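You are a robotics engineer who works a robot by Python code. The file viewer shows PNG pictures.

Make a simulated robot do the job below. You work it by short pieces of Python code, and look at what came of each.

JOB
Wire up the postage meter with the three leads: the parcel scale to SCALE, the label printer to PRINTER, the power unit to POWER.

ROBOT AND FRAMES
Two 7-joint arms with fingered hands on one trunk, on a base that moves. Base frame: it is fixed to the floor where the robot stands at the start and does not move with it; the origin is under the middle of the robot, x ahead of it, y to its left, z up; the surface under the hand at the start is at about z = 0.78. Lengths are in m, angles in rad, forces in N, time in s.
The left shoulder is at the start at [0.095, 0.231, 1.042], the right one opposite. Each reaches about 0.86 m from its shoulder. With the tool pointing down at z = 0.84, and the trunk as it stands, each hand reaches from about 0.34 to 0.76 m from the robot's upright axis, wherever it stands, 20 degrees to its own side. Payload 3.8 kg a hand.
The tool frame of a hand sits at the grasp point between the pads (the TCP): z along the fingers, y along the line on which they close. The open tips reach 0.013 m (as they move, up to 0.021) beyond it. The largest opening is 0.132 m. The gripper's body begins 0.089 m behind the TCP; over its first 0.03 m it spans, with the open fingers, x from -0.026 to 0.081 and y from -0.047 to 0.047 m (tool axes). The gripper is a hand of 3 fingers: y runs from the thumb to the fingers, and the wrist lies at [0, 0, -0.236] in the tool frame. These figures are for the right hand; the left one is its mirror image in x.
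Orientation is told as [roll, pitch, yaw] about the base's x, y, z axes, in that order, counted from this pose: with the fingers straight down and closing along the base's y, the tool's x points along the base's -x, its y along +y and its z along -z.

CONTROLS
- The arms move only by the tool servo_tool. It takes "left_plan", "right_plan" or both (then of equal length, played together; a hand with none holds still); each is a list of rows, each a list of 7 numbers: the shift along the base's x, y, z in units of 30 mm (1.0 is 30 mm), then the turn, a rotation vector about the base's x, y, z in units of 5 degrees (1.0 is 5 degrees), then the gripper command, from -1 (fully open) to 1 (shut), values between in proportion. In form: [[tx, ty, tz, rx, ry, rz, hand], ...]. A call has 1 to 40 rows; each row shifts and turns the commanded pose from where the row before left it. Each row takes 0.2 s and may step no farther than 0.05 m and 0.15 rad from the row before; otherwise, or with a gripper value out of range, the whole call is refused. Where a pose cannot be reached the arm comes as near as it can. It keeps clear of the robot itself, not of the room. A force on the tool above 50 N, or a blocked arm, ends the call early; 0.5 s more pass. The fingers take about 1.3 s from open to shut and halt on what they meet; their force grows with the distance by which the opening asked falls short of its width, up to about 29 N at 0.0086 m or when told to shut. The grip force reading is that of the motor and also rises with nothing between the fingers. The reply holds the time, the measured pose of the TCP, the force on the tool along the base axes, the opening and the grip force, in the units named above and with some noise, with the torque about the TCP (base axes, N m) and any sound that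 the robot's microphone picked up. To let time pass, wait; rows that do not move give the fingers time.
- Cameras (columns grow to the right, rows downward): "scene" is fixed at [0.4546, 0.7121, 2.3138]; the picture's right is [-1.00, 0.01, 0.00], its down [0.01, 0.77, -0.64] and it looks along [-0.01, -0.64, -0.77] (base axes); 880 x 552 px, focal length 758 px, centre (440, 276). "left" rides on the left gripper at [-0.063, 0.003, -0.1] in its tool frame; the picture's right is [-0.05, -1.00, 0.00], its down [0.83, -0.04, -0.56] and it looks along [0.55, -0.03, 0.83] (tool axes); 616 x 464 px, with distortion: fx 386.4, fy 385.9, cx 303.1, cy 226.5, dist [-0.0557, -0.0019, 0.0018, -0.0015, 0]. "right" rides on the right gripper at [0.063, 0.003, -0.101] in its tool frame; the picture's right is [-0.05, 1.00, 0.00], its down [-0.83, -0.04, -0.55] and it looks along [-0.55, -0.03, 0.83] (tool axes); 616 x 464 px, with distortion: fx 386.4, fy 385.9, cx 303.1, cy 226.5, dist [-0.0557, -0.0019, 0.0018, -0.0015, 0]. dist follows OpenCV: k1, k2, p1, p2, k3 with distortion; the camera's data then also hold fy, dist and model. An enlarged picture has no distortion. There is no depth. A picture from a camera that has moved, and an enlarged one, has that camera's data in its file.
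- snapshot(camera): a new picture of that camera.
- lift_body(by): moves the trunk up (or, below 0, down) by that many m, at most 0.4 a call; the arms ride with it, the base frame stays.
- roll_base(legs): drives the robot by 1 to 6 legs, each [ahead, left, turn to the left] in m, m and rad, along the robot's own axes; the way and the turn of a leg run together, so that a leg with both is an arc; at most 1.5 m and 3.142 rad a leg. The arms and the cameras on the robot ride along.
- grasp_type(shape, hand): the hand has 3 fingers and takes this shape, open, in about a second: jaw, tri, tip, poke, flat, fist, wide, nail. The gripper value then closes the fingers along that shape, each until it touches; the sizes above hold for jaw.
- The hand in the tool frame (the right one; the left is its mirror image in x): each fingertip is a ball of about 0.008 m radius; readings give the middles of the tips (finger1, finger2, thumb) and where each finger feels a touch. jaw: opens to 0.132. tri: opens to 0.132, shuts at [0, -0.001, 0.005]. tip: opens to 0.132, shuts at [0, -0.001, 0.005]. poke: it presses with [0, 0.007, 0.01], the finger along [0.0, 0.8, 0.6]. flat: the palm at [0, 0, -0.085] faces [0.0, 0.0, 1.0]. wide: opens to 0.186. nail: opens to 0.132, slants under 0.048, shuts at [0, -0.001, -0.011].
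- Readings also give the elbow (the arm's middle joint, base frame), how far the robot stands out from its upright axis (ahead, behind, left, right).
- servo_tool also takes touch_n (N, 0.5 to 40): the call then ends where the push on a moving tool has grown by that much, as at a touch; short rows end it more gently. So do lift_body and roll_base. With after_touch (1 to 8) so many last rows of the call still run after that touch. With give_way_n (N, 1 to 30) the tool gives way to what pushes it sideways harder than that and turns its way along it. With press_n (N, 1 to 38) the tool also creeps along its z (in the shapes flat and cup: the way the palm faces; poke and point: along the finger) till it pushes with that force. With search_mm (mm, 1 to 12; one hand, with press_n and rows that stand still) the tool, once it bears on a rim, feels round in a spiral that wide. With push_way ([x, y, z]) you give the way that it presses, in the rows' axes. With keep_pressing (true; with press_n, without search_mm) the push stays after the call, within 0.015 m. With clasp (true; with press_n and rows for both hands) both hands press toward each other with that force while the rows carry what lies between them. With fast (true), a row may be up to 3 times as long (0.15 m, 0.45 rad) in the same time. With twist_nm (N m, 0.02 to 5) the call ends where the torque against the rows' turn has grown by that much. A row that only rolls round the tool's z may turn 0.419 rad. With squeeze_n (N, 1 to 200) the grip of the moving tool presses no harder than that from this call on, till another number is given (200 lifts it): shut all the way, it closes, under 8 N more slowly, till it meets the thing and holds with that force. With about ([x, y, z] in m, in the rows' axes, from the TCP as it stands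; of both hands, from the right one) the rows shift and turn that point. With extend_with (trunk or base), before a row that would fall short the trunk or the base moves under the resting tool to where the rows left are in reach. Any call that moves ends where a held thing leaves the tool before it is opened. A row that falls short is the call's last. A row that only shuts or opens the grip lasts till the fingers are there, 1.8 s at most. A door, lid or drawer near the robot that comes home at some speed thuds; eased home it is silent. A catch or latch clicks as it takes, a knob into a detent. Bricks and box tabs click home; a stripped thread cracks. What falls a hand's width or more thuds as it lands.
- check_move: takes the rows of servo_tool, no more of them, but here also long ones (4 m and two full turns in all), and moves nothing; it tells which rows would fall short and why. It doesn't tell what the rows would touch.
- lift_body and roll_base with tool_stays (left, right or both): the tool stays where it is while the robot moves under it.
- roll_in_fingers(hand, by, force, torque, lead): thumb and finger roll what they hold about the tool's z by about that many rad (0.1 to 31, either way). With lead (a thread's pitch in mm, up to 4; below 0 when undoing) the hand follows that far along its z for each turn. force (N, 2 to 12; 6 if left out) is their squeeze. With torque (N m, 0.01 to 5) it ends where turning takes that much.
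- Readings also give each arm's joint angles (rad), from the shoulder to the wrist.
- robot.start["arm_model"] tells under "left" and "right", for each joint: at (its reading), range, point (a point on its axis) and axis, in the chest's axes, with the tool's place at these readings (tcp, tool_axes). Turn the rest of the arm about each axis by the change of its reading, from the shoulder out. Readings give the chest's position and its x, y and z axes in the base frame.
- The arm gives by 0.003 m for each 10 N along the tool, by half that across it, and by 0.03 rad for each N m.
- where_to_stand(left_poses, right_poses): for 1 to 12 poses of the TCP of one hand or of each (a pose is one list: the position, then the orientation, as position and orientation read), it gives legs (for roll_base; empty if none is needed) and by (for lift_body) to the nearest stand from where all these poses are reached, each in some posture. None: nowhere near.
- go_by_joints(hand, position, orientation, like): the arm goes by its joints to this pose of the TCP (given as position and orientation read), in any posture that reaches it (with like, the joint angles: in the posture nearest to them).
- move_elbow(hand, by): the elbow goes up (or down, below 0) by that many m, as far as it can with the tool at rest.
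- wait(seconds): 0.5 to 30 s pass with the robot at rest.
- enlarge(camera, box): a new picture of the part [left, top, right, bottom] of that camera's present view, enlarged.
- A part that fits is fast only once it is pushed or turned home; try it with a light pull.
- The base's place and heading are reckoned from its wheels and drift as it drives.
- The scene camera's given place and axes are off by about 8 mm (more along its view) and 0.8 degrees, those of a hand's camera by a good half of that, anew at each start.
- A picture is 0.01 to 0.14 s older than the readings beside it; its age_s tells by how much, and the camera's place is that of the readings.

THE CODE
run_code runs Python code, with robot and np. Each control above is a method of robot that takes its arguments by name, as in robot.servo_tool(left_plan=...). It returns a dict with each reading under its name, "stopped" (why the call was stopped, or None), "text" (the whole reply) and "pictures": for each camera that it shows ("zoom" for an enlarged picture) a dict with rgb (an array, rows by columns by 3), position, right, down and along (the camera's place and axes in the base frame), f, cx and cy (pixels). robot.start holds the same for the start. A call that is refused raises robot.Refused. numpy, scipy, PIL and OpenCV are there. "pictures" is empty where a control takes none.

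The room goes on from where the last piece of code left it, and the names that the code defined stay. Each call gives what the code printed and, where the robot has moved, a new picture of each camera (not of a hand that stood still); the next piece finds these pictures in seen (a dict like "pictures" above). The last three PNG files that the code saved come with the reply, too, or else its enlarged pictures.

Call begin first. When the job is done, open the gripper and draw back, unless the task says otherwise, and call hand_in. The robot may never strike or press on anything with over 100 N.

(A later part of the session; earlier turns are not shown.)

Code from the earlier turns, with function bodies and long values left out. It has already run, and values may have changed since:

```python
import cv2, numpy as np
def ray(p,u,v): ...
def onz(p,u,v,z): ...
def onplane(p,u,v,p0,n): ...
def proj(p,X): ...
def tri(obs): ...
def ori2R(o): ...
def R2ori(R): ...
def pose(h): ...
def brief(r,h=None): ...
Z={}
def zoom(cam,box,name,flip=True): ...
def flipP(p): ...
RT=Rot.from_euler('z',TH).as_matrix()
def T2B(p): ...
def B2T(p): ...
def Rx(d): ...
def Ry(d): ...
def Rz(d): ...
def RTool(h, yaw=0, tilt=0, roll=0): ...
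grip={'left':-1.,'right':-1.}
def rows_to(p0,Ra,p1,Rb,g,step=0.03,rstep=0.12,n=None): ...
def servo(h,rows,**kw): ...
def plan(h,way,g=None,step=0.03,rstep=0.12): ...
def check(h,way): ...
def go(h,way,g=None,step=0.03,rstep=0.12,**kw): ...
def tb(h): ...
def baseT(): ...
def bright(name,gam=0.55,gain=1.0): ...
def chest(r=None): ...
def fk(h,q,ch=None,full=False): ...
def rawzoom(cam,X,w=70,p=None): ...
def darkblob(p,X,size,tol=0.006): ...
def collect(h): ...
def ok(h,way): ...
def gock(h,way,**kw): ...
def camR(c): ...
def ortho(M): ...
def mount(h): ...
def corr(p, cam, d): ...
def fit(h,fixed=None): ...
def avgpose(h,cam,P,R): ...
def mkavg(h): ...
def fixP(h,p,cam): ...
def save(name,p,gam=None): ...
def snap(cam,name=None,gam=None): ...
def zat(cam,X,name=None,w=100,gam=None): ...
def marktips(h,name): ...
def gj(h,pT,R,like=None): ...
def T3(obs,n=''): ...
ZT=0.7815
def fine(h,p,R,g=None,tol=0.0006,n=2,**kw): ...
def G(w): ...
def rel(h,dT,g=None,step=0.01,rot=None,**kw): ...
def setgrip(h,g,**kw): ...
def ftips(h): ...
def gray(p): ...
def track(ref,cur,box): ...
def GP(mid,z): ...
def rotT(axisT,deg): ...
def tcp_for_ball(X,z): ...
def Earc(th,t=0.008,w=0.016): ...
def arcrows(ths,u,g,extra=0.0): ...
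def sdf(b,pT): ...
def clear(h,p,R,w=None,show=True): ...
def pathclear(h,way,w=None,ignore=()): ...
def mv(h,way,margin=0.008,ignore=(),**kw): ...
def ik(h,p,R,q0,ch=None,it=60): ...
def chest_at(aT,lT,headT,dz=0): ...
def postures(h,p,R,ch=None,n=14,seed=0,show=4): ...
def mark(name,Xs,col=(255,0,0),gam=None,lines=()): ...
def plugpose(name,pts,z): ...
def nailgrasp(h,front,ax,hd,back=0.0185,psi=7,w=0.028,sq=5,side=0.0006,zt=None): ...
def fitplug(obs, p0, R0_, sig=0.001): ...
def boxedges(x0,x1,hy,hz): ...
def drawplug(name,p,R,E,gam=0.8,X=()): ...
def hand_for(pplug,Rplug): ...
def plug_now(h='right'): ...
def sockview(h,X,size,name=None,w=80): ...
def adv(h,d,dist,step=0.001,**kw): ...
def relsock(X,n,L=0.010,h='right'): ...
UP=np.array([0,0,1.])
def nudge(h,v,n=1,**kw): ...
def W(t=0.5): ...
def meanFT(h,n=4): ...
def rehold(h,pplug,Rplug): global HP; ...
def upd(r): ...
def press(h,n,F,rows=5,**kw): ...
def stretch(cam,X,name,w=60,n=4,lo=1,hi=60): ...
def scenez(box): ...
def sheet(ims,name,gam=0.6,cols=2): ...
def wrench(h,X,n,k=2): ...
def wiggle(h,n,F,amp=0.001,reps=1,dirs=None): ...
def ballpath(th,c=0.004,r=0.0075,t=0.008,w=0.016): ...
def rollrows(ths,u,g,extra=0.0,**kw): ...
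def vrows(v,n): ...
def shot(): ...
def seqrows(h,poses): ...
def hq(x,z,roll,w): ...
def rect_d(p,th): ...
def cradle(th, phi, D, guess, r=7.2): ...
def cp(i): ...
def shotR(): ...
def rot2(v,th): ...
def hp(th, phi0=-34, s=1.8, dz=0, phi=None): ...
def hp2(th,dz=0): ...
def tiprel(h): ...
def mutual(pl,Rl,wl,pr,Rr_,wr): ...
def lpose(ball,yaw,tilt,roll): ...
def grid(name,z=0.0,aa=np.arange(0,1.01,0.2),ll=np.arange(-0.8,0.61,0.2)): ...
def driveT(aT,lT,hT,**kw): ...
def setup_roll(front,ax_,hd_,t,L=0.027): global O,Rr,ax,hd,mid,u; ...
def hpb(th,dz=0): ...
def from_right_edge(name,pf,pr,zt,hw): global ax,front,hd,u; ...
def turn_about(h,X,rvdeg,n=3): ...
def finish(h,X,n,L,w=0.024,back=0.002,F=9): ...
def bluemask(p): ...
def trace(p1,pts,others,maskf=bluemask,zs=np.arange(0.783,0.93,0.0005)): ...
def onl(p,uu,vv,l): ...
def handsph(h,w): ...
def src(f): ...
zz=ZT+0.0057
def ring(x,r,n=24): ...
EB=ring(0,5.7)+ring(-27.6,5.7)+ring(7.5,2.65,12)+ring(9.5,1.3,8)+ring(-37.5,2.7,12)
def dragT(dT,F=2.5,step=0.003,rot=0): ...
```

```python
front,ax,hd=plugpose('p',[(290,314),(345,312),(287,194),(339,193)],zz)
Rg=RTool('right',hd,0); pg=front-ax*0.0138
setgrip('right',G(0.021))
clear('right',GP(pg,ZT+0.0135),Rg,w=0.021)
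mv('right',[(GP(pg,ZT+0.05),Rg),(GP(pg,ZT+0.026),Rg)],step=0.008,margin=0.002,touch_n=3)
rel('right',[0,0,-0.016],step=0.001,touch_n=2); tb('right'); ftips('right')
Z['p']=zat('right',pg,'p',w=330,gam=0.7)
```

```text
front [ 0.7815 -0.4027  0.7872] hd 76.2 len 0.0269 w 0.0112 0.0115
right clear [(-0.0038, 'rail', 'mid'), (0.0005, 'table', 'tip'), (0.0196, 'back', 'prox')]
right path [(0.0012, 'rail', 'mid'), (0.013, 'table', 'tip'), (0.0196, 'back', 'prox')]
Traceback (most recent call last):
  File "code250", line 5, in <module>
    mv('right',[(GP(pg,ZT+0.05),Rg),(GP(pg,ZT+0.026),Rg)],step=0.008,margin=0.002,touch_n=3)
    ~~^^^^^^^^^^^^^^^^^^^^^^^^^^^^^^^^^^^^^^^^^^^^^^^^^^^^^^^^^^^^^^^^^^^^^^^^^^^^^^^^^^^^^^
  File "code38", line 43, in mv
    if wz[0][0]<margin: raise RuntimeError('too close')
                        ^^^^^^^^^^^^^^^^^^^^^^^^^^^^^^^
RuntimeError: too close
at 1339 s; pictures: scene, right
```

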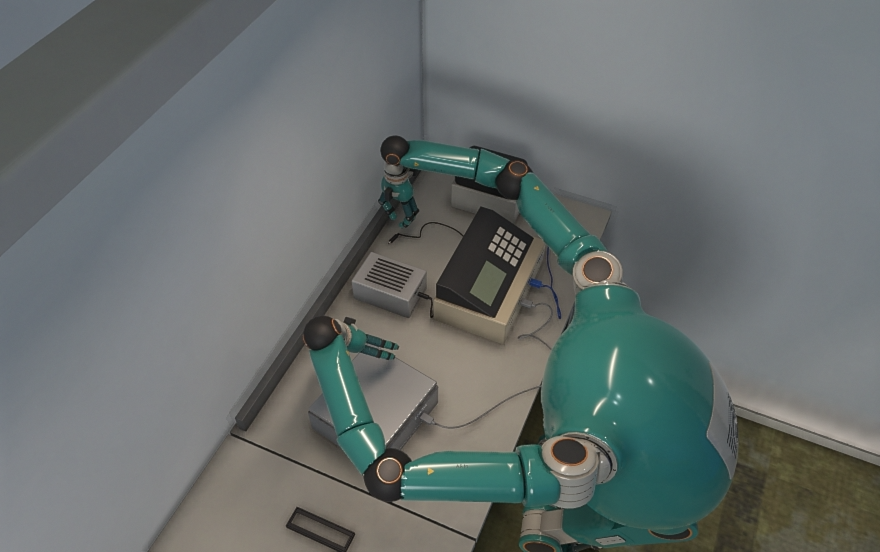

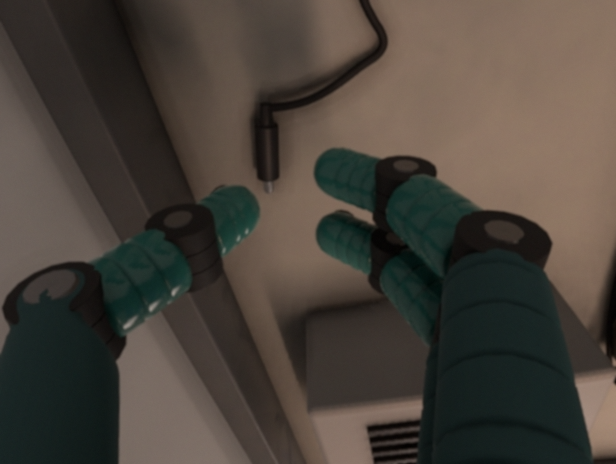

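```python
lf=np.array([-ax[1],ax[0],0])
for roll in (-7,7):
    Rg=RTool('right',hd,0,roll); print(roll,B2T(Rg[:,2]).round(2),end=' '); clear('right',GP(pg+lf*0.002,ZT+0.0155),Rg,w=0.021)
best=max((-7,7),key=lambda r_: [c[0] for c in clear('right',GP(pg+lf*0.002,ZT+0.0155),RTool('right',hd,0,r_),w=0.021,show=False) if c[1]=='rail'][0])
Rg=RTool('right',hd,0,best); pg2=pg+lf*0.002
mv('right',[(GP(pg2,ZT+0.05),Rg),(GP(pg2,ZT+0.028),Rg)],step=0.008,margin=0.002,touch_n=3)
Z['p']=zat('right',pg,'p0',w=330,gam=0.7)
rel('right',[0,0,-0.016],step=0.001,touch_n=2); tb('right'); ftips('right')
Z['p']=zat('right',pg,'p',w=330,gam=0.7)
```

```text
-7 [ 0.12 -0.03 -0.99] right clear [(0.0003, 'table', 'tip'), (0.0023, 'rail', 'mid'), (0.0266, 'back', 'prox')]
7 [-0.12  0.03 -0.99] right clear [(-0.0076, 'rail', 'mid'), (0.0003, 'table', 'tip'), (0.0018, 'back', 'wrist')]
right path [(0.0059, 'rail', 'mid'), (0.0128, 'table', 'tip'), (0.0266, 'back', 'prox')]
right T-pos [ 0.7754 -0.4159  0.8067] yaw 76.3 tilt 0.4 roll -7.2 F(T) [-0.6 -0.8  1.3] Tq [ 0.01 -0.    0.01] w 0.0211 ff 0.1 q [1.827, 1.361, -1.251, 1.157, -1.536, 1.436, 0.618] elT [ 0.46 -0.49  1.05] stop None
STOPPED stopped in row 11 (right hand): the force on the tool changed by as much as was asked; the commanded pose now lies on the row's line, as far along as the tool got
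right T-pos [ 0.7759 -0.4157  0.797 ] yaw 76.3 tilt 0.4 roll -7.0 F(T) [-0.5 -0.1  0.2] Tq [ 0.    0.01 -0.01] w 0.0217 ff 0.0 q [1.859, 1.365, -1.323, 1.161, -1.506, 1.398, 0.621] elT [ 0.46 -0.49  1.05] stop stopped in row 11 (right hand): the force on the tool changed by as much as was asked; the commanded pose now lies on the row's line, as far along as the tool got
[[0.0123, 0.019, 0.0047], [-0.0119, 0.0193, 0.005], [-0.0007, -0.0205, 0.0045]] []
at 1345 s; pictures: scene, right, p0.png, p.png
```

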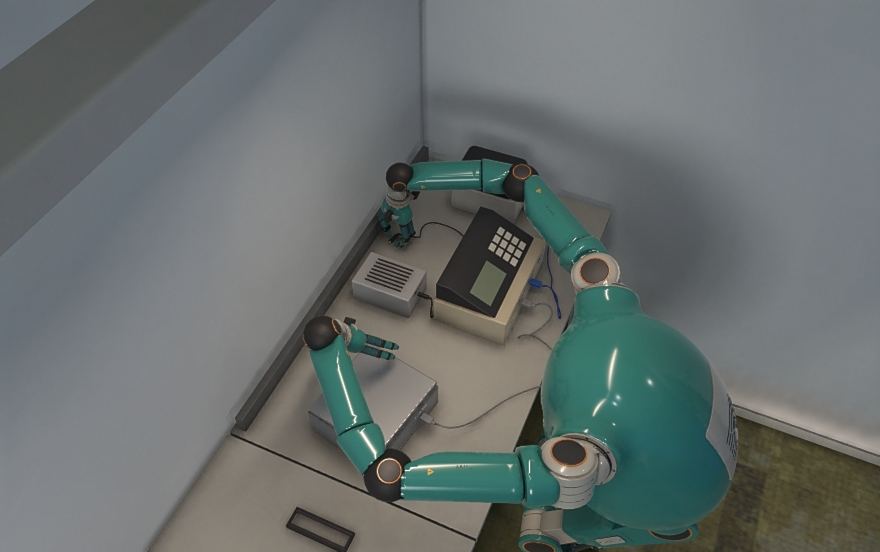

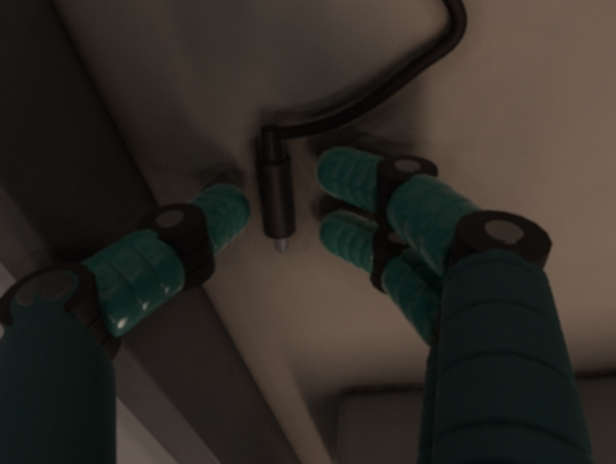

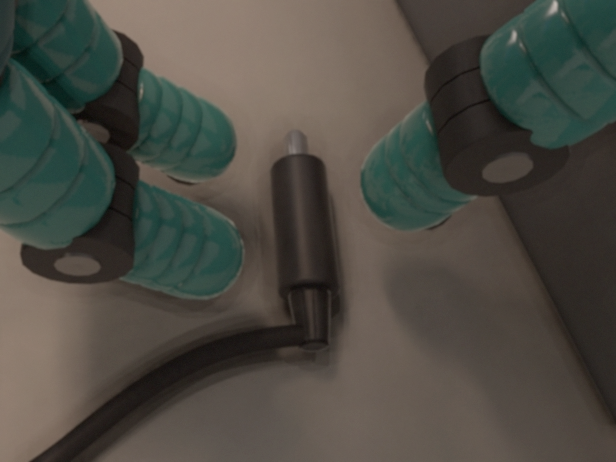

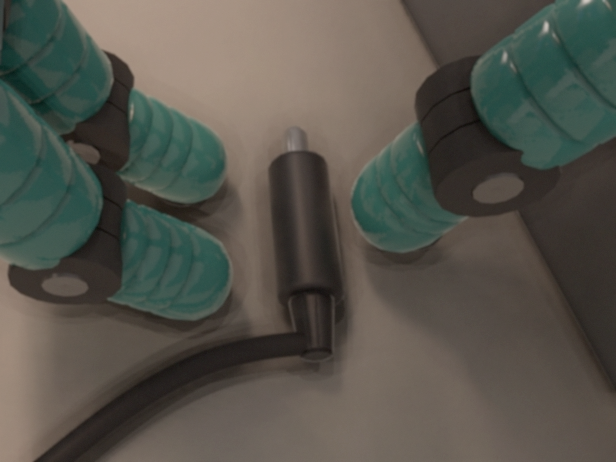

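```python
nudge('right',UP*0.0005)
nudge('right',lf*0.012,n=6,touch_n=3)
P,R=pose('right')
go('right',[(GP(P+lf*0.002,ZT+0.015),RTool('right',hd,0,0))],rstep=0.03); tb('right')
servo('right',[[0,0,0,0,0,0,grip['right']]]*5,press_n=1.5); tb('right')
servo('right',[[0,0,0,0,0,0,1]]*3,press_n=1.5,squeeze_n=6); tb('right'); ftips('right')
Z['p']=zat('right',pose('right')[0],'p',w=330,gam=0.7)
```

```text
right T-pos [ 0.7624 -0.4135  0.797 ] yaw 76.3 tilt -0.1 roll -0.1 F(T) [0.  0.2 0.1] Tq [-0.01 -0.05 -0.01] w 0.0208 ff 0.2 q [1.876, 1.311, -1.321, 1.049, -1.449, 1.52, 0.557] elT [ 0.47 -0.48  1.04] stop None
right T-pos [ 0.7616 -0.4115  0.7954] yaw 76.3 tilt -0.1 roll -0.2 F(T) [-0.5 -0.7  1. ] Tq [ 0.03 -0.01  0.03] w 0.0208 ff 0.0 q [1.871, 1.311, -1.323, 1.051, -1.449, 1.515, 0.559] elT [ 0.47 -0.48  1.04] stop None
right T-pos [ 0.7615 -0.4116  0.7953] yaw 76.3 tilt -0.1 roll -0.2 F(T) [ 0.4 -0.6  1. ] Tq [ 0.04 -0.01  0.03] w 0.0066 ff 6.0 q [1.871, 1.311, -1.323, 1.051, -1.449, 1.515, 0.559] elT [ 0.47 -0.48  1.04] stop None
[[0.012, 0.0106, 0.0052], [-0.0119, 0.0113, 0.0053], [-0.0002, -0.0136, 0.0041]] ['right_touch: [[0.011, 0.0046, 0.0063], [-0.0116, 0.0053, 0.0073], [-0.0001, -0.0059, 0.0059]]']
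at 1351 s; pictures: scene, right, p.png
```

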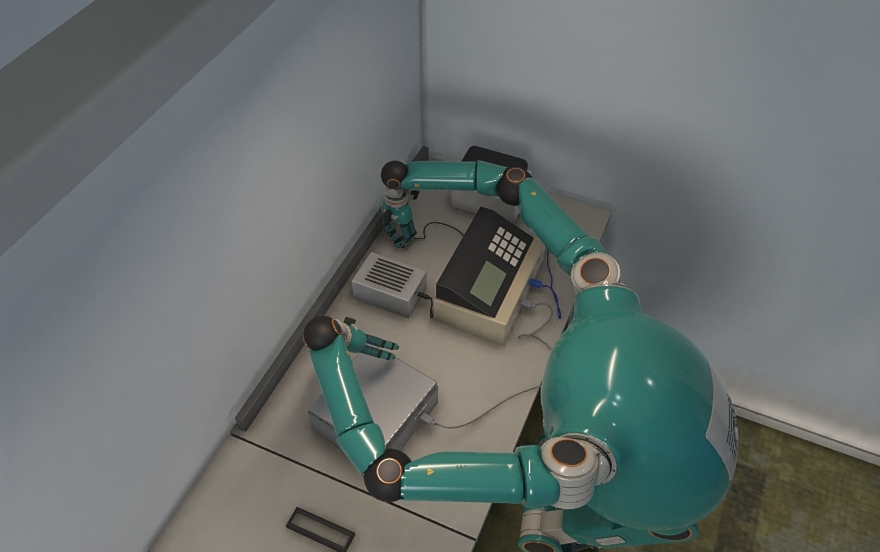

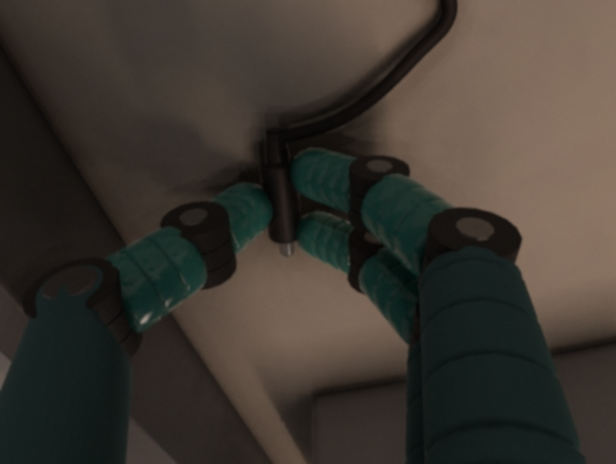

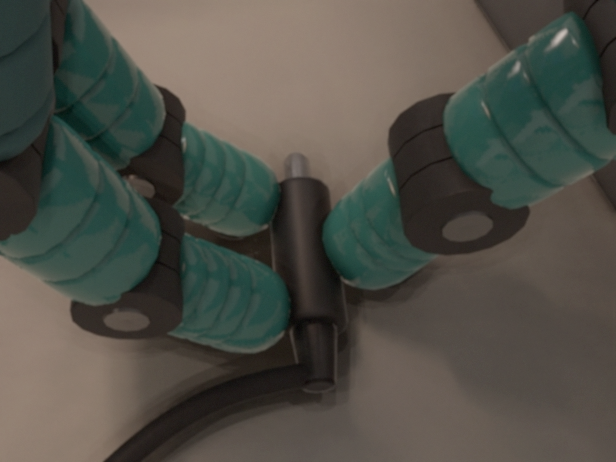

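```python
nudge('right',UP*0.003,n=2)
mv('right',[(T2B([0.757,-0.425,ZT+0.017]),RTool('right',38,0)),(T2B([0.755,-0.44,ZT+0.017]),RTool('right',0,0))],step=0.005,rstep=0.06,margin=0.002); ftips('right')
Z['r']=snap('right','r',0.7)
Z['sc']=zat('scene',T2B([0.70,-0.42,0.79]),'sc',w=200,gam=0.8)
```

```text
right path [(0.004, 'table', 'tip'), (0.0141, 'rail', 'prox'), (0.038, 'back', 'prox')]
right T-pos [ 0.7547 -0.4417  0.7991] yaw -0.1 tilt -0.2 roll 0.2 F(T) [-0.8  0.4 -0.7] Tq [ 0.03 -0.01 -0.02] w 0.0061 ff 5.6 q [1.855, 1.36, -1.318, 1.04, -1.431, 1.52, 1.831] elT [ 0.46 -0.49  1.04] stop None
[[0.012, 0.0106, 0.0052], [-0.0119, 0.0113, 0.0053], [-0.0002, -0.0136, 0.0041]] ['right_touch: [[0.0108, 0.0052, 0.0066], [-0.0122, 0.0048, 0.0069], [-0.0004, -0.0061, 0.0058]]']
at 1357 s; pictures: scene, right, r.png, sc.png
```

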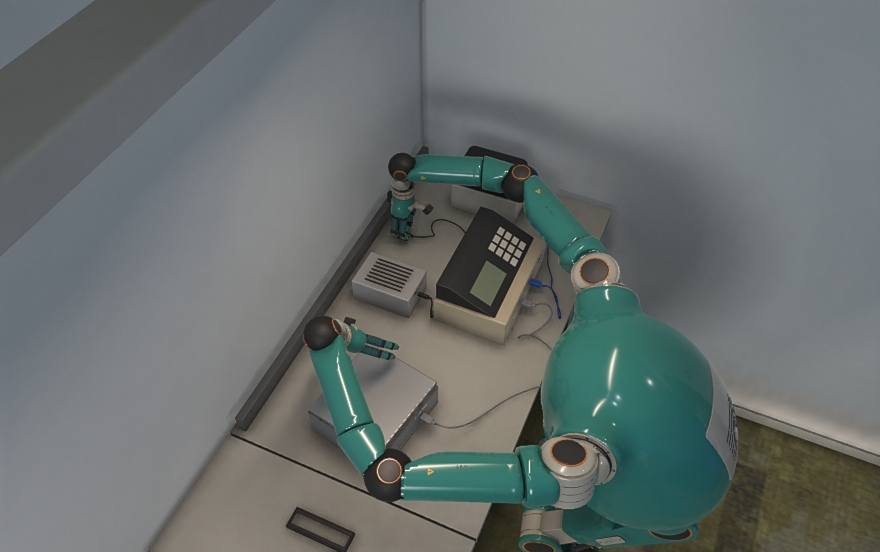

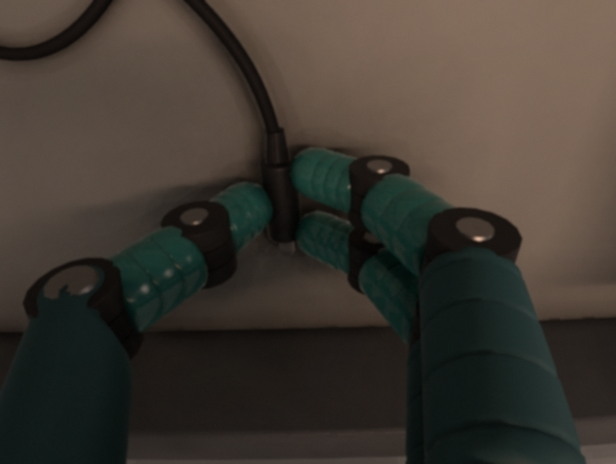

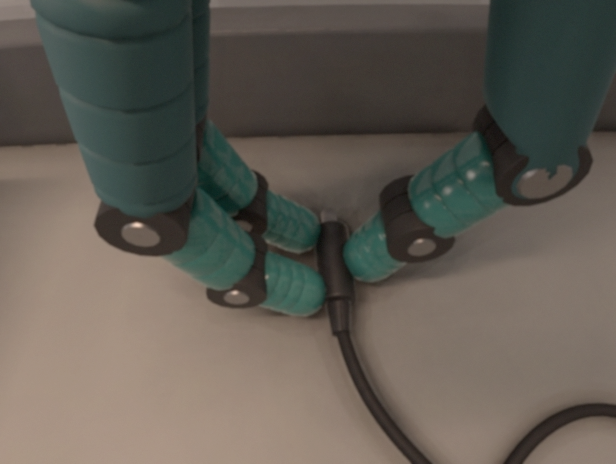

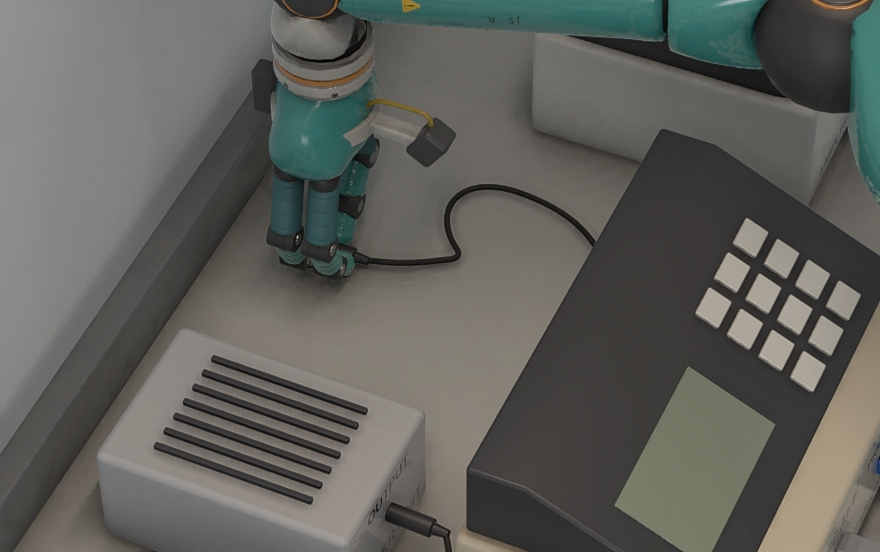

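```python
rel('right',[0,0,-0.006],step=0.001,touch_n=1.5); tb('right')
nudge('right',UP*0.0004)
setgrip('right',G(0.02)); W(1.0)
Z['p']=zat('right',pose('right')[0],'p0',w=330,gam=0.7)
setgrip('right',G(0.04)); W(1.0); nudge('right',UP*0.05,n=8)
upd(robot.grasp_type(shape='nail',hand='right')); grip['right']=-1
setgrip('right',G(0.05),squeeze_n=10); tb('right')
Z['r']=snap('right','r',0.7)
Z['p']=zat('right',T2B([0.755,-0.44,zz]),'p',w=260,gam=0.7)
```

```text
STOPPED stopped in row 5 (right hand): the force on the tool changed by as much as was asked; the commanded pose now lies on the row's line, as far along as the tool got
right T-pos [ 0.7535 -0.4406  0.7942] yaw 0.0 tilt -0.1 roll 0.2 F(T) [ 0.2  1.  -0.4] Tq [0.   0.   0.02] w 0.0056 ff 6.2 q [1.848, 1.36, -1.318, 1.045, -1.431, 1.513, 1.833] elT [ 0.46 -0.49  1.04] stop stopped in row 5 (right hand): the force on the tool changed by as much as was asked; the commanded pose now lies on the row's line, as far along as the tool got
right T-pos [ 0.7542 -0.4407  0.8435] yaw 0.1 tilt -0.3 roll 0.2 F(T) [-0.1  0.6  0.2] Tq [ 0.    0.   -0.03] w 0.0497 ff 0.0 q [1.934, 1.37, -1.297, 1.023, -1.443, 1.62, 1.824] elT [ 0.46 -0.49  1.06] stop None
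at 1368 s; pictures: scene, right, p0.png, r.png, p.png
```

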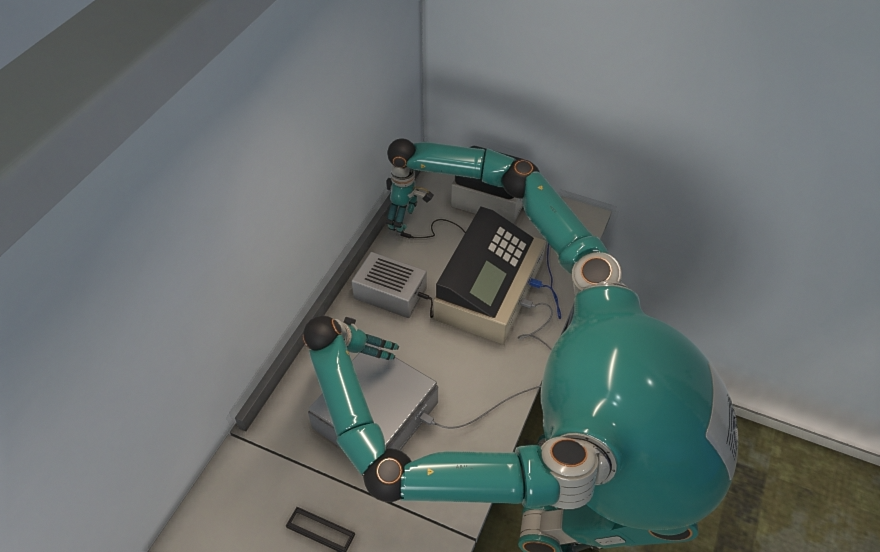

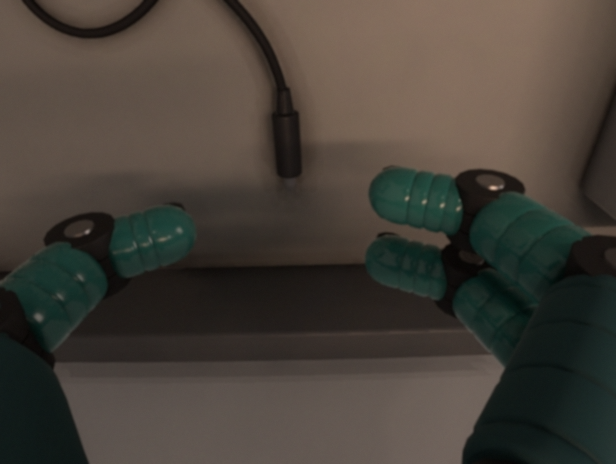

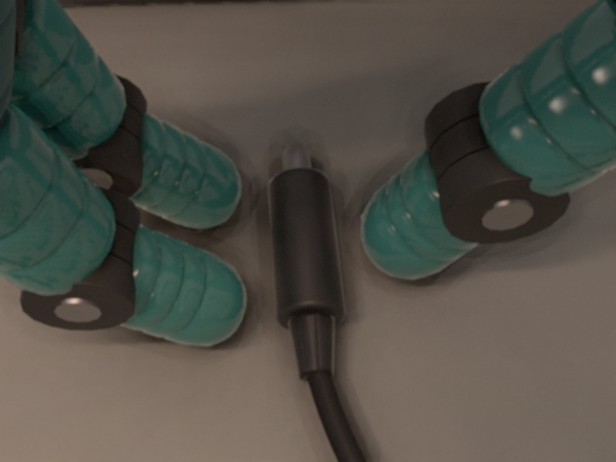

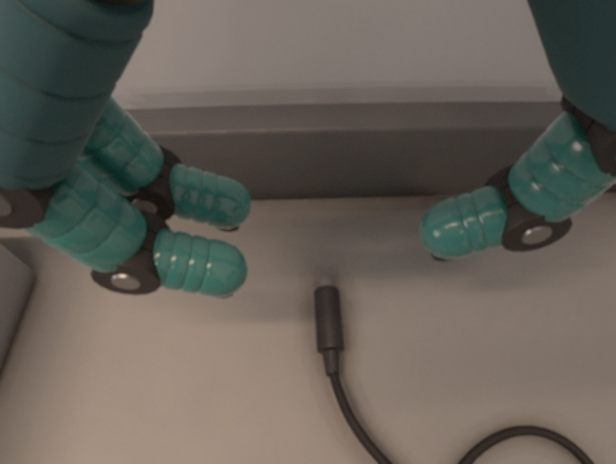

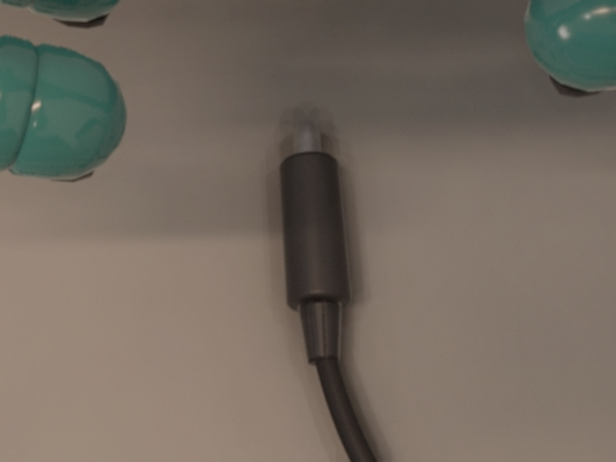

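```python
front,ax,hd=plugpose('p',[(287,301),(350,299),(280,166),(338,163)],zz)
setgrip('right',G(0.023))
mv('right',[(GP(front-ax*0.0222,ZT+0.022),RTool('right',hd+5,0))],step=0.008,margin=0.002)
Z['p']=zat('right',front-ax*0.018,'p',w=330,gam=0.7)
drawplug('p',front,RT@Rz(hd),EB,gam=0.7)
```

```text
front [ 0.7676 -0.4411  0.7872] hd -0.3 len 0.0266 w 0.0113 0.0113
right path [(0.009, 'table', 'tip'), (0.0506, 'back', 'wrist'), (0.0546, 'rail', 'tip')]
right T-pos [ 0.7456 -0.442   0.8032] yaw 4.4 tilt 0.1 roll 0.1 F(T) [0.  0.4 0.1] Tq [-0.    0.01  0.02] w 0.0229 ff 0.1 q [1.843, 1.403, -1.297, 1.115, -1.435, 1.524, 1.787] elT [ 0.45 -0.5   1.05] stop None
at 1371 s; pictures: scene, right, p.png
```

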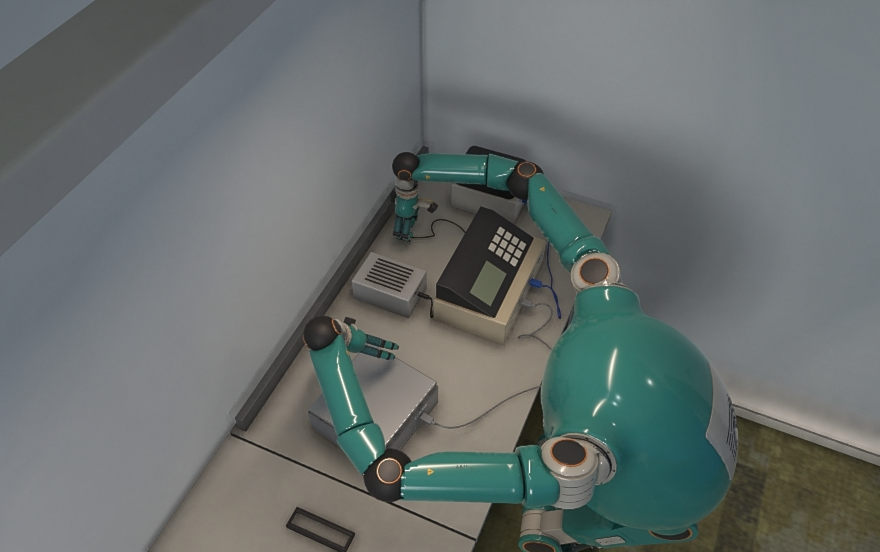

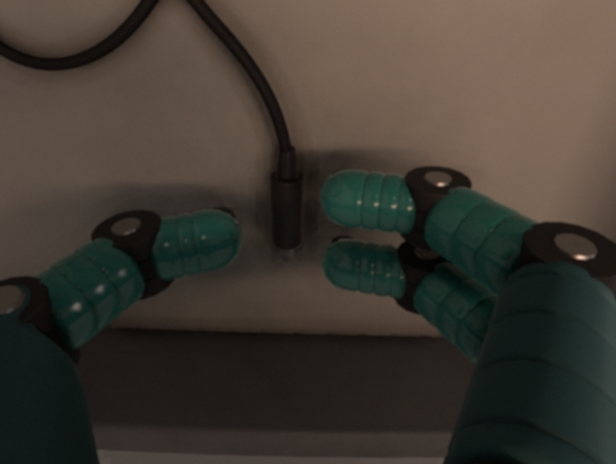

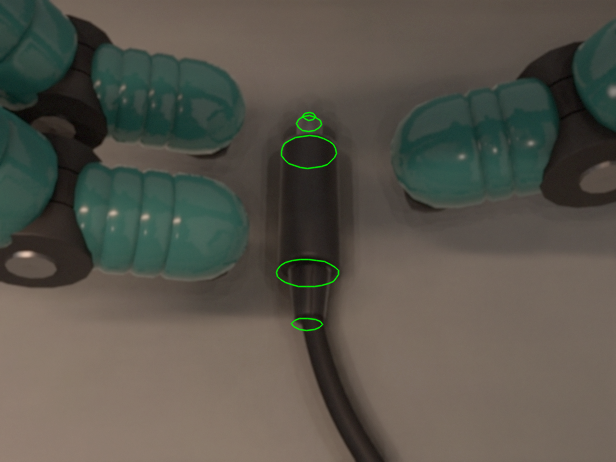

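```python
front=front+ax*0.0007
nailgrasp('right',front,ax,hd,back=0.0222,psi=5,side=0.0,w=0.023,sq=5)
servo('right',[[0,0,0,0,0,0,1]]*3,squeeze_n=11); tb('right'); ftips('right')
nudge('right',UP*0.008,n=4); nudge('right',UP*0.024,n=3); tb('right'); ftips('right')
P,R=pose('right'); Xc=P+R@np.array([-0.006,0,-0.011])
Z['p']=zat('right',Xc,'p',w=260,gam=0.6)
Z['pl']=zat('left',Xc,'pl',w=60,gam=0.7)
```

```text
STOPPED stopped in row 12 (right hand): the force on the tool changed by as much as was asked; the commanded pose now lies on the row's line, as far along as the tool got
right T-pos [ 0.7447 -0.4425  0.7768] yaw 4.8 tilt 0.1 roll -0.3 F(T) [1.3 0.9 0.1] Tq [-0.01  0.   -0.01] w 0.0229 ff 0.2 q [1.796, 1.388, -1.302, 1.121, -1.445, 1.468, 1.787] elT [ 0.45 -0.5   1.04] stop stopped in row 12 (right hand): the force on the tool changed by as much as was asked; the commanded pose now lies on the row's line, as far along as the tool got
[[0.0122, 0.0191, -0.012], [-0.012, 0.0189, -0.0111], [0.0001, -0.0201, -0.0123]] ['right_touch: [-, -, [-0.0004, -0.0196, -0.0033]]']
right T-pos [ 0.7448 -0.4426  0.7766] yaw 4.8 tilt 0.3 roll -0.2 F(T) [ 0.2 -0.7  4.4] Tq [-0.03  0.01  0.02] w 0.0231 ff 0.1 q [1.794, 1.388, -1.3, 1.121, -1.445, 1.466, 1.787] elT [ 0.45 -0.5   1.04] stop None
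[[0.0122, 0.0191, -0.012], [-0.012, 0.0189, -0.0111], [0.0001, -0.0201, -0.0123]] ['right_touch: [[0.013, 0.0172, -0.0019], [-0.0106, 0.017, -0.0031], [0.0012, -0.0192, -0.003]]']
right T-pos [ 0.7448 -0.4422  0.7765] yaw 4.8 tilt 0.3 roll -0.2 F(T) [0.  0.2 2.8] Tq [0.01 0.   0.02] w 0.0076 ff 5.4 q [1.794, 1.388, -1.3, 1.121, -1.445, 1.466, 1.787] elT [ 0.45 -0.5   1.04] stop None
[[0.0117, 0.0091, -0.0109], [-0.0115, 0.0113, -0.0112], [-0.0009, -0.0149, -0.0122]] ['right_touch: [[0.0118, 0.0061, -0.0066], [-0.0109, 0.0073, -0.0064], [0.0006, -0.009, -0.0089]]']
right T-pos [ 0.7448 -0.4424  0.7764] yaw 4.9 tilt 0.2 roll -0.2 F(T) [-0.3  0.3  3.7] Tq [ 0.06 -0.03 -0.01] w 0.0056 ff 11.0 q [1.794, 1.388, -1.3, 1.121, -1.445, 1.466, 1.787] elT [ 0.45 -0.5   1.04] stop None
[[0.0117, 0.0091, -0.0109], [-0.0113, 0.0103, -0.011], [-0.0003, -0.0132, -0.012]] ['right_touch: [[0.0111, 0.0042, -0.0082], [-0.0108, 0.0066, -0.0078], [-0.0006, -0.0072, -0.0099]]']
right T-pos [ 0.7461 -0.4414  0.8081] yaw 4.9 tilt 0.2 roll -0.2 F(T) [-0.2 -1.  -0.1] Tq [ 0.   -0.01 -0.03] w 0.0047 ff 11.0 q [1.845, 1.403, -1.285, 1.119, -1.447, 1.534, 1.785] elT [ 0.45 -0.5   1.05] stop None
[[0.0117, 0.0091, -0.0109], [-0.0121, 0.0099, -0.01], [-0.0003, -0.0132, -0.012]] ['right_touch: [[0.0108, 0.0038, -0.009], [-0.0108, 0.0035, -0.0091], [-0.0014, -0.0061, -0.0099]]']
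at 1381 s; pictures: scene, right, p.png, pl.png
```

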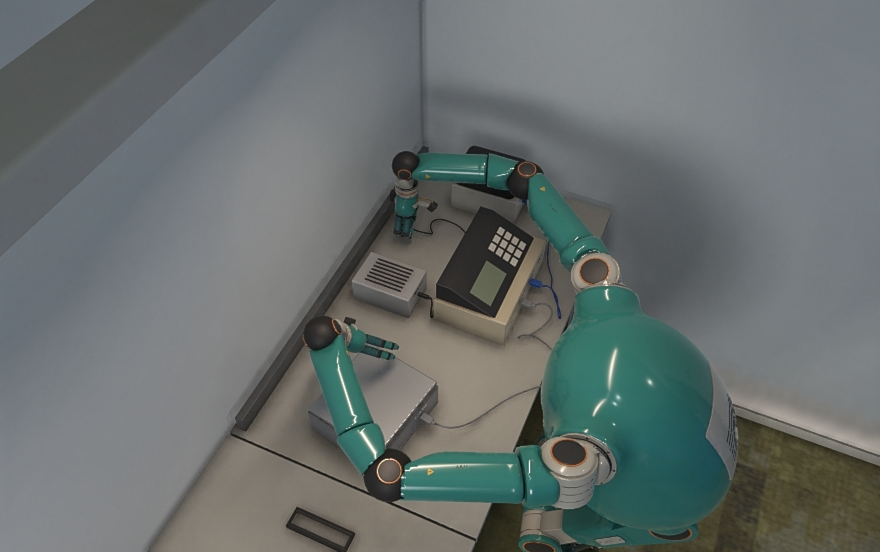

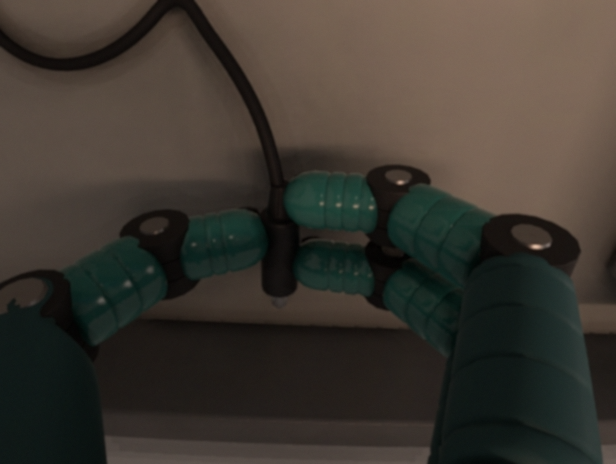

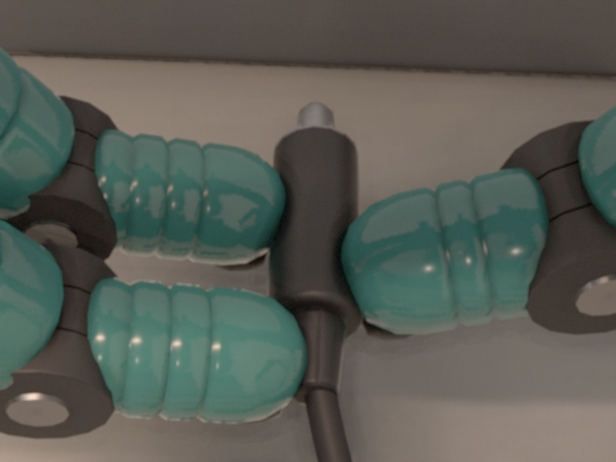

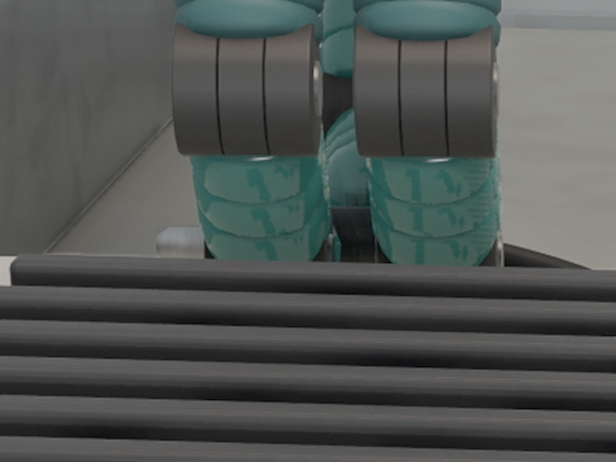

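```python
P,R=pose('right')
rehold('right',P+R@np.array([-0.0220,-0.002,-0.009]), R@RTool('right',0,0).T@RT@Rz(-6))
pp,Rp=plug_now(); print(B2T(pp),B2T(Rp[:,0]))
mv('left',[(T2B([0.62,0.02,0.99]),RTool('left',-85,35))],step=0.02,margin=0.015)
mv('right',[(T2B([0.745,-0.46,0.88]),RTool('right',4,0)),(T2B([0.72,-0.555,0.955]),RTool('right',4,0))],step=0.012,margin=0.008); ftips('right')
Z['sc']=zat('scene',T2B([0.60,-0.45,0.85]),'sc',w=260,gam=0.8)
Z['l']=snap('left','l',0.8)
```

```text
[ 0.7682 -0.4415  0.8172] [ 0.9998 -0.0187  0.0034]
left path [(0.0322, 'scale', 'tip'), (0.1192, 'back', 'mid'), (0.1227, 'table', 'tip')]
left T-pos [0.6194 0.0206 0.9898] yaw -85.1 tilt 35.0 roll -0.1 F(T) [-0.2 -0.3 -0.8] Tq [-0.01  0.    0.01] w 0.1313 ff 0.0 q [2.073, 0.974, -0.958, 1.506, -1.145, 1.433, 1.014] elT [0.41 0.35 1.07] stop None
right path [(0.0132, 'table', 'tip'), (0.0533, 'printer2', 'tip'), (0.0603, 'rail', 'mid')]
right T-pos [ 0.7186 -0.5546  0.9558] yaw 3.8 tilt 0.1 roll 0.3 F(T) [ 0.8 -0.2 -0.6] Tq [0.01 0.   0.  ] w 0.0047 ff 11.3 q [2.108, 1.473, -1.241, 0.749, -1.555, 1.871, 1.424] elT [ 0.44 -0.5   1.1 ] stop None
[[0.0117, 0.0091, -0.0109], [-0.0121, 0.0099, -0.01], [-0.0003, -0.0132, -0.012]] ['right_touch: [[0.0107, 0.0031, -0.0096], [-0.0114, 0.0039, -0.0084], [0.0003, -0.0065, -0.0095]]']
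at 1387 s; pictures: scene, right, left, sc.png, l.png
```

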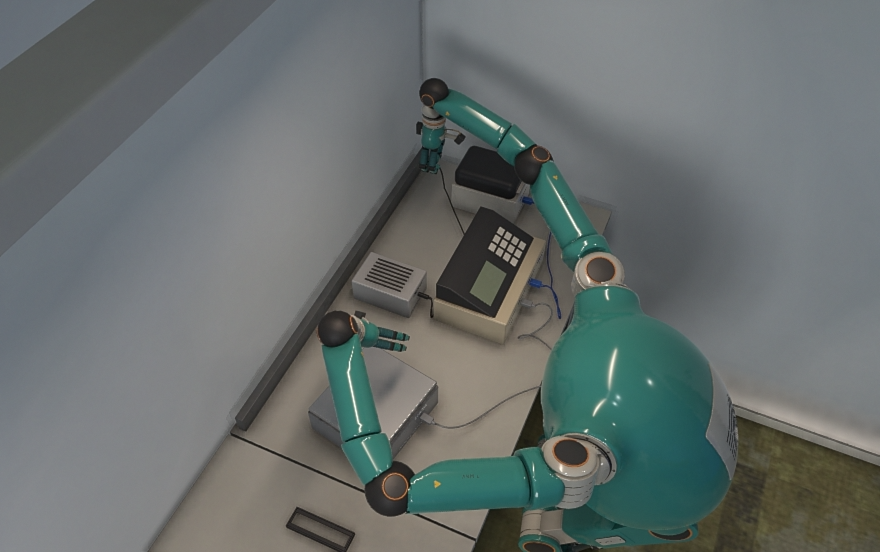

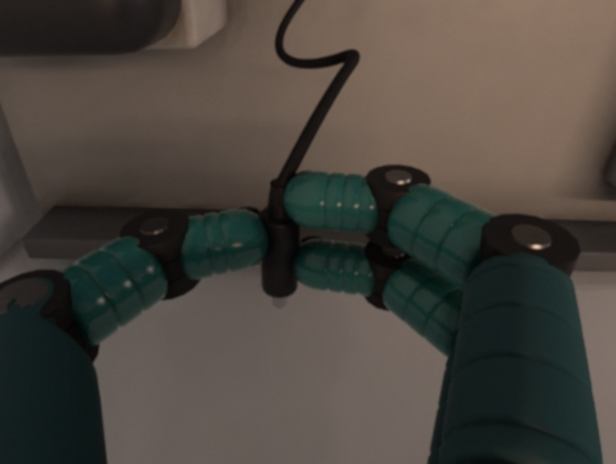

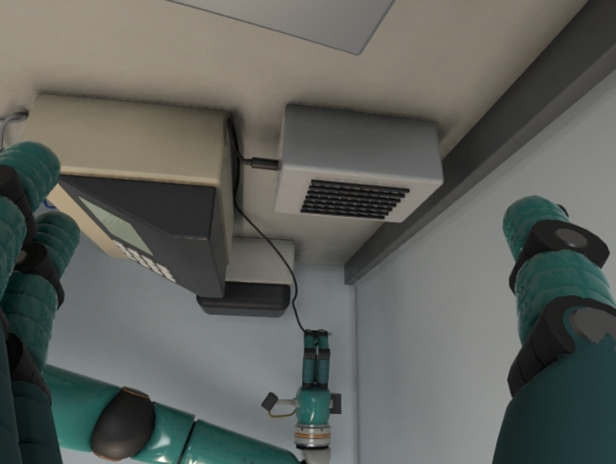

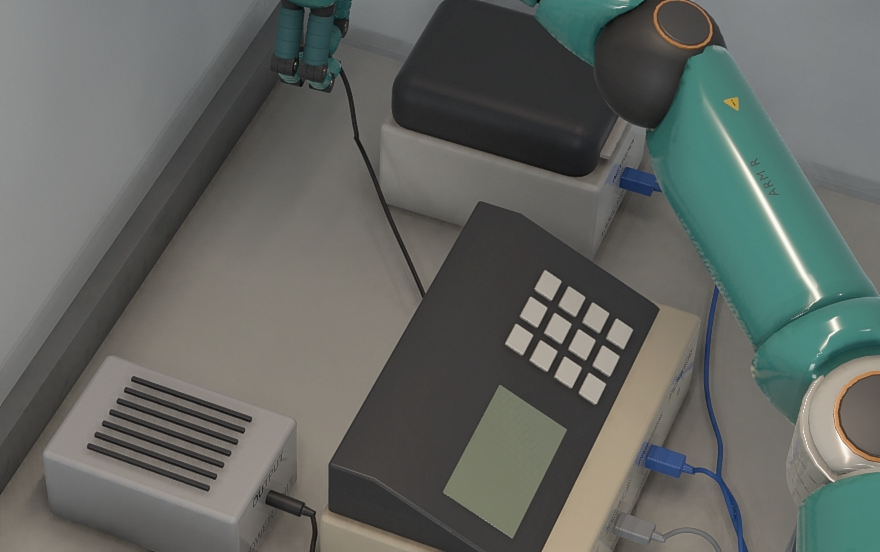

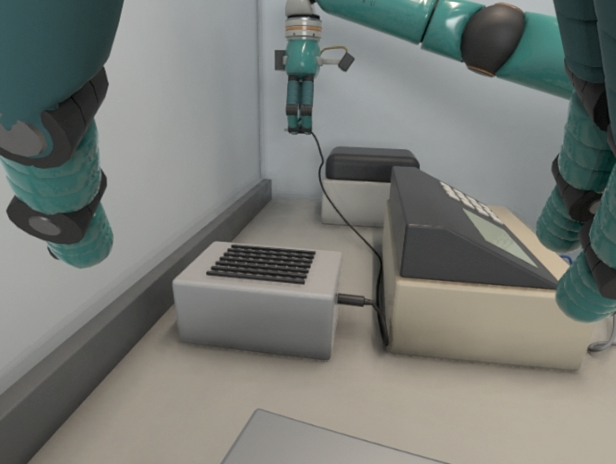

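```python
mv('right',[(T2B([0.62,-0.572,0.95]),RTool('right',4,0))],step=0.012,margin=0.008)
driveT(-0.023,-0.071,8.6); tb('right'); ftips('right')
Z['sc']=zat('scene',T2B([0.52,-0.47,0.85]),'sc',w=260,gam=0.8)
Z['l']=snap('left','l',0.8)
```

```text
right path [(0.0245, 'printer2', 'tip'), (0.051, 'meter3', 'mid'), (0.0516, 'printer', 'tip')]
right T-pos [ 0.6185 -0.5719  0.9477] yaw 3.7 tilt -0.4 roll 0.1 F(T) [ 0.   0.  -0.7] Tq [-0.01  0.04  0.  ] w 0.0047 ff 11.1 q [1.948, 1.873, -1.201, 1.325, -1.361, 1.808, 1.613] elT [ 0.33 -0.57  1.11] stop None
base T [-0.0224 -0.0729] head 8.479775367936181
None
right T-pos [ 0.521  -0.5728  0.9471] yaw 3.7 tilt -0.4 roll 0.1 F(T) [-0.2 -0.6  0.3] Tq [-0.02 -0.01  0.  ] w 0.0047 ff 11.3 q [1.948, 1.871, -1.201, 1.321, -1.361, 1.81, 1.611] elT [ 0.24 -0.57  1.11] stop None
[[0.0117, 0.0091, -0.0109], [-0.0121, 0.0099, -0.01], [-0.0003, -0.0132, -0.012]] ['right_touch: [[0.0105, 0.0037, -0.0087], [-0.0109, 0.0038, -0.0097], [0.0005, -0.006, -0.0096]]']
at 1390 s; pictures: scene, right, left, sc.png, l.png
```

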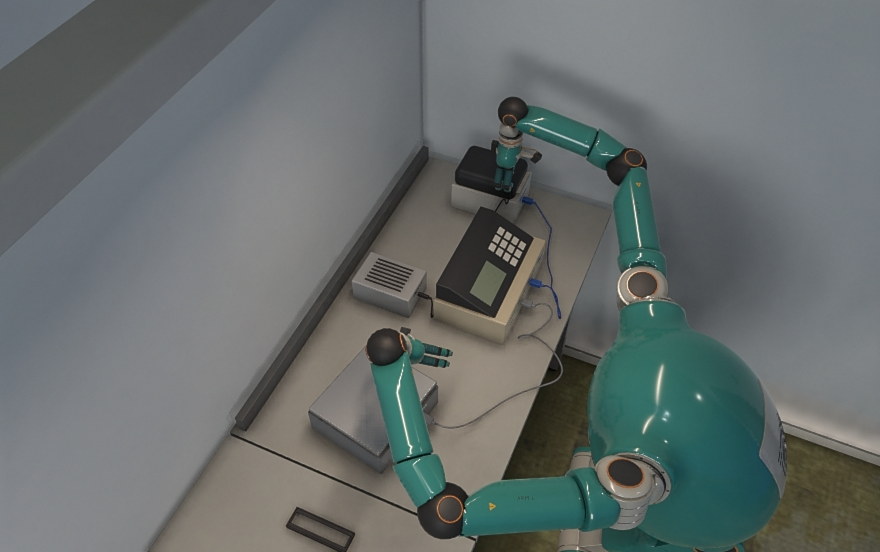

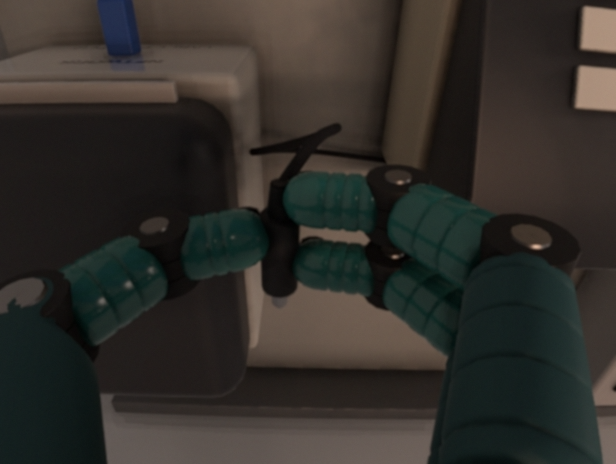

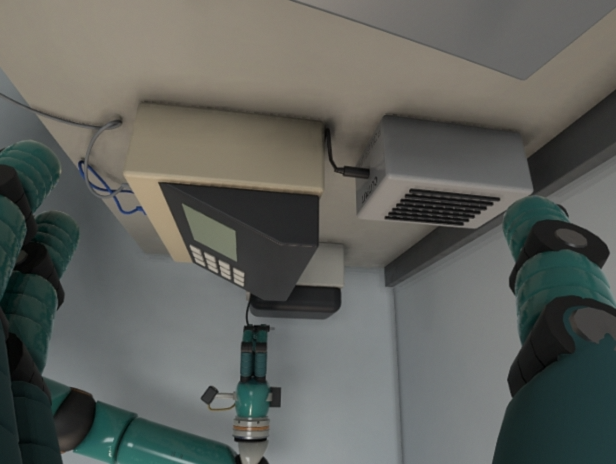

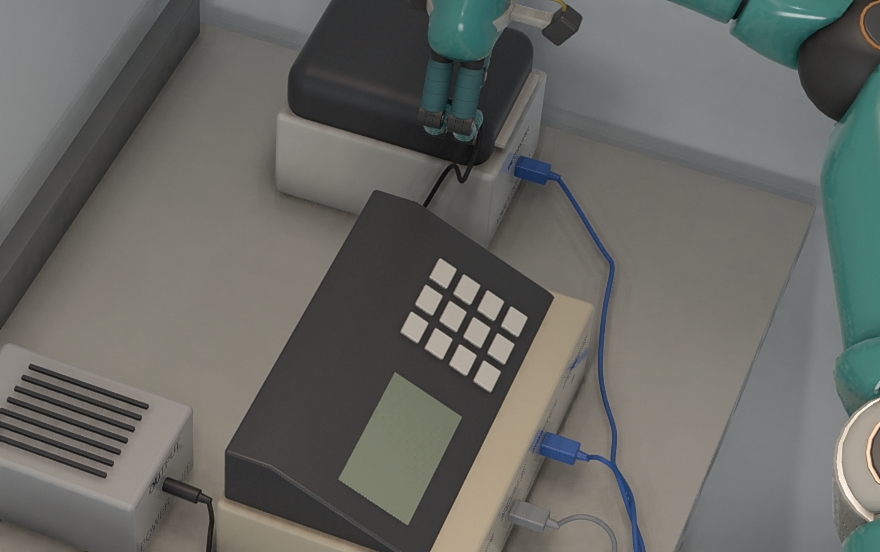

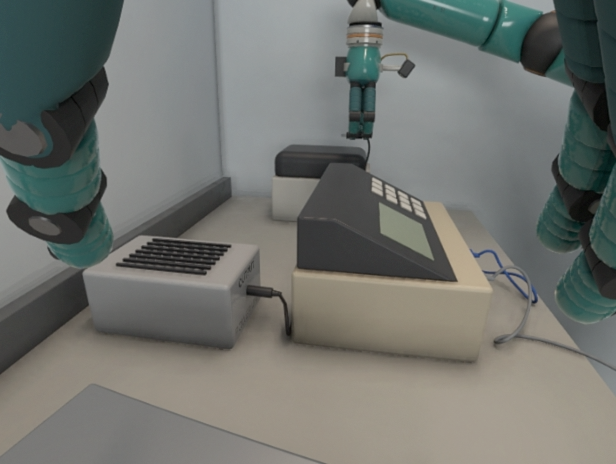

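```python
driveT(-0.023,-0.03,0,tool_stays='right'); tb('right')
driveT(-0.10,-0.03,0); tb('right'); ftips('right'); tb('left')
Z['sc']=zat('scene',T2B([0.48,-0.47,0.85]),'sc',w=260,gam=0.8)
Z['r']=snap('right','r',0.7)
```

```text
base T [-0.0244 -0.0271] head -0.17188733853924712
None
right T-pos [ 0.5202 -0.5739  0.9476] yaw 3.6 tilt -0.2 roll 0.2 F(T) [-0.4 -1.   0. ] Tq [ 0.   -0.03  0.  ] w 0.0046 ff 10.9 q [1.998, 1.587, -1.147, 1.047, -1.492, 1.866, 1.463] elT [ 0.24 -0.53  1.1 ] stop None
base T [-0.095  -0.0247] head -0.34377467707849424
None
right T-pos [ 0.4422 -0.5787  0.9481] yaw 3.6 tilt -0.2 roll 0.2 F(T) [-0.1  0.3  0. ] Tq [ 0.01 -0.   -0.01] w 0.0046 ff 10.9 q [1.998, 1.585, -1.147, 1.047, -1.492, 1.866, 1.463] elT [ 0.16 -0.54  1.1 ] stop None
[[0.0117, 0.0091, -0.0109], [-0.0121, 0.0099, -0.01], [-0.0005, -0.0128, -0.0122]] ['right_touch: [[0.0116, 0.0027, -0.0099], [-0.0105, 0.0041, -0.008], [-0.0001, -0.0058, -0.0104]]']
left T-pos [ 0.4505 -0.0242  0.9913] yaw -93.9 tilt 35.0 roll 0.0 F(T) [-0.4  0.1 -0.1] Tq [-0.03 -0.    0.  ] w 0.1313 ff 0.1 q [2.073, 0.972, -0.958, 1.506, -1.147, 1.431, 1.014] elT [0.29 0.33 1.07] stop None
at 1395 s; pictures: scene, right, left, sc.png, r.png
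```

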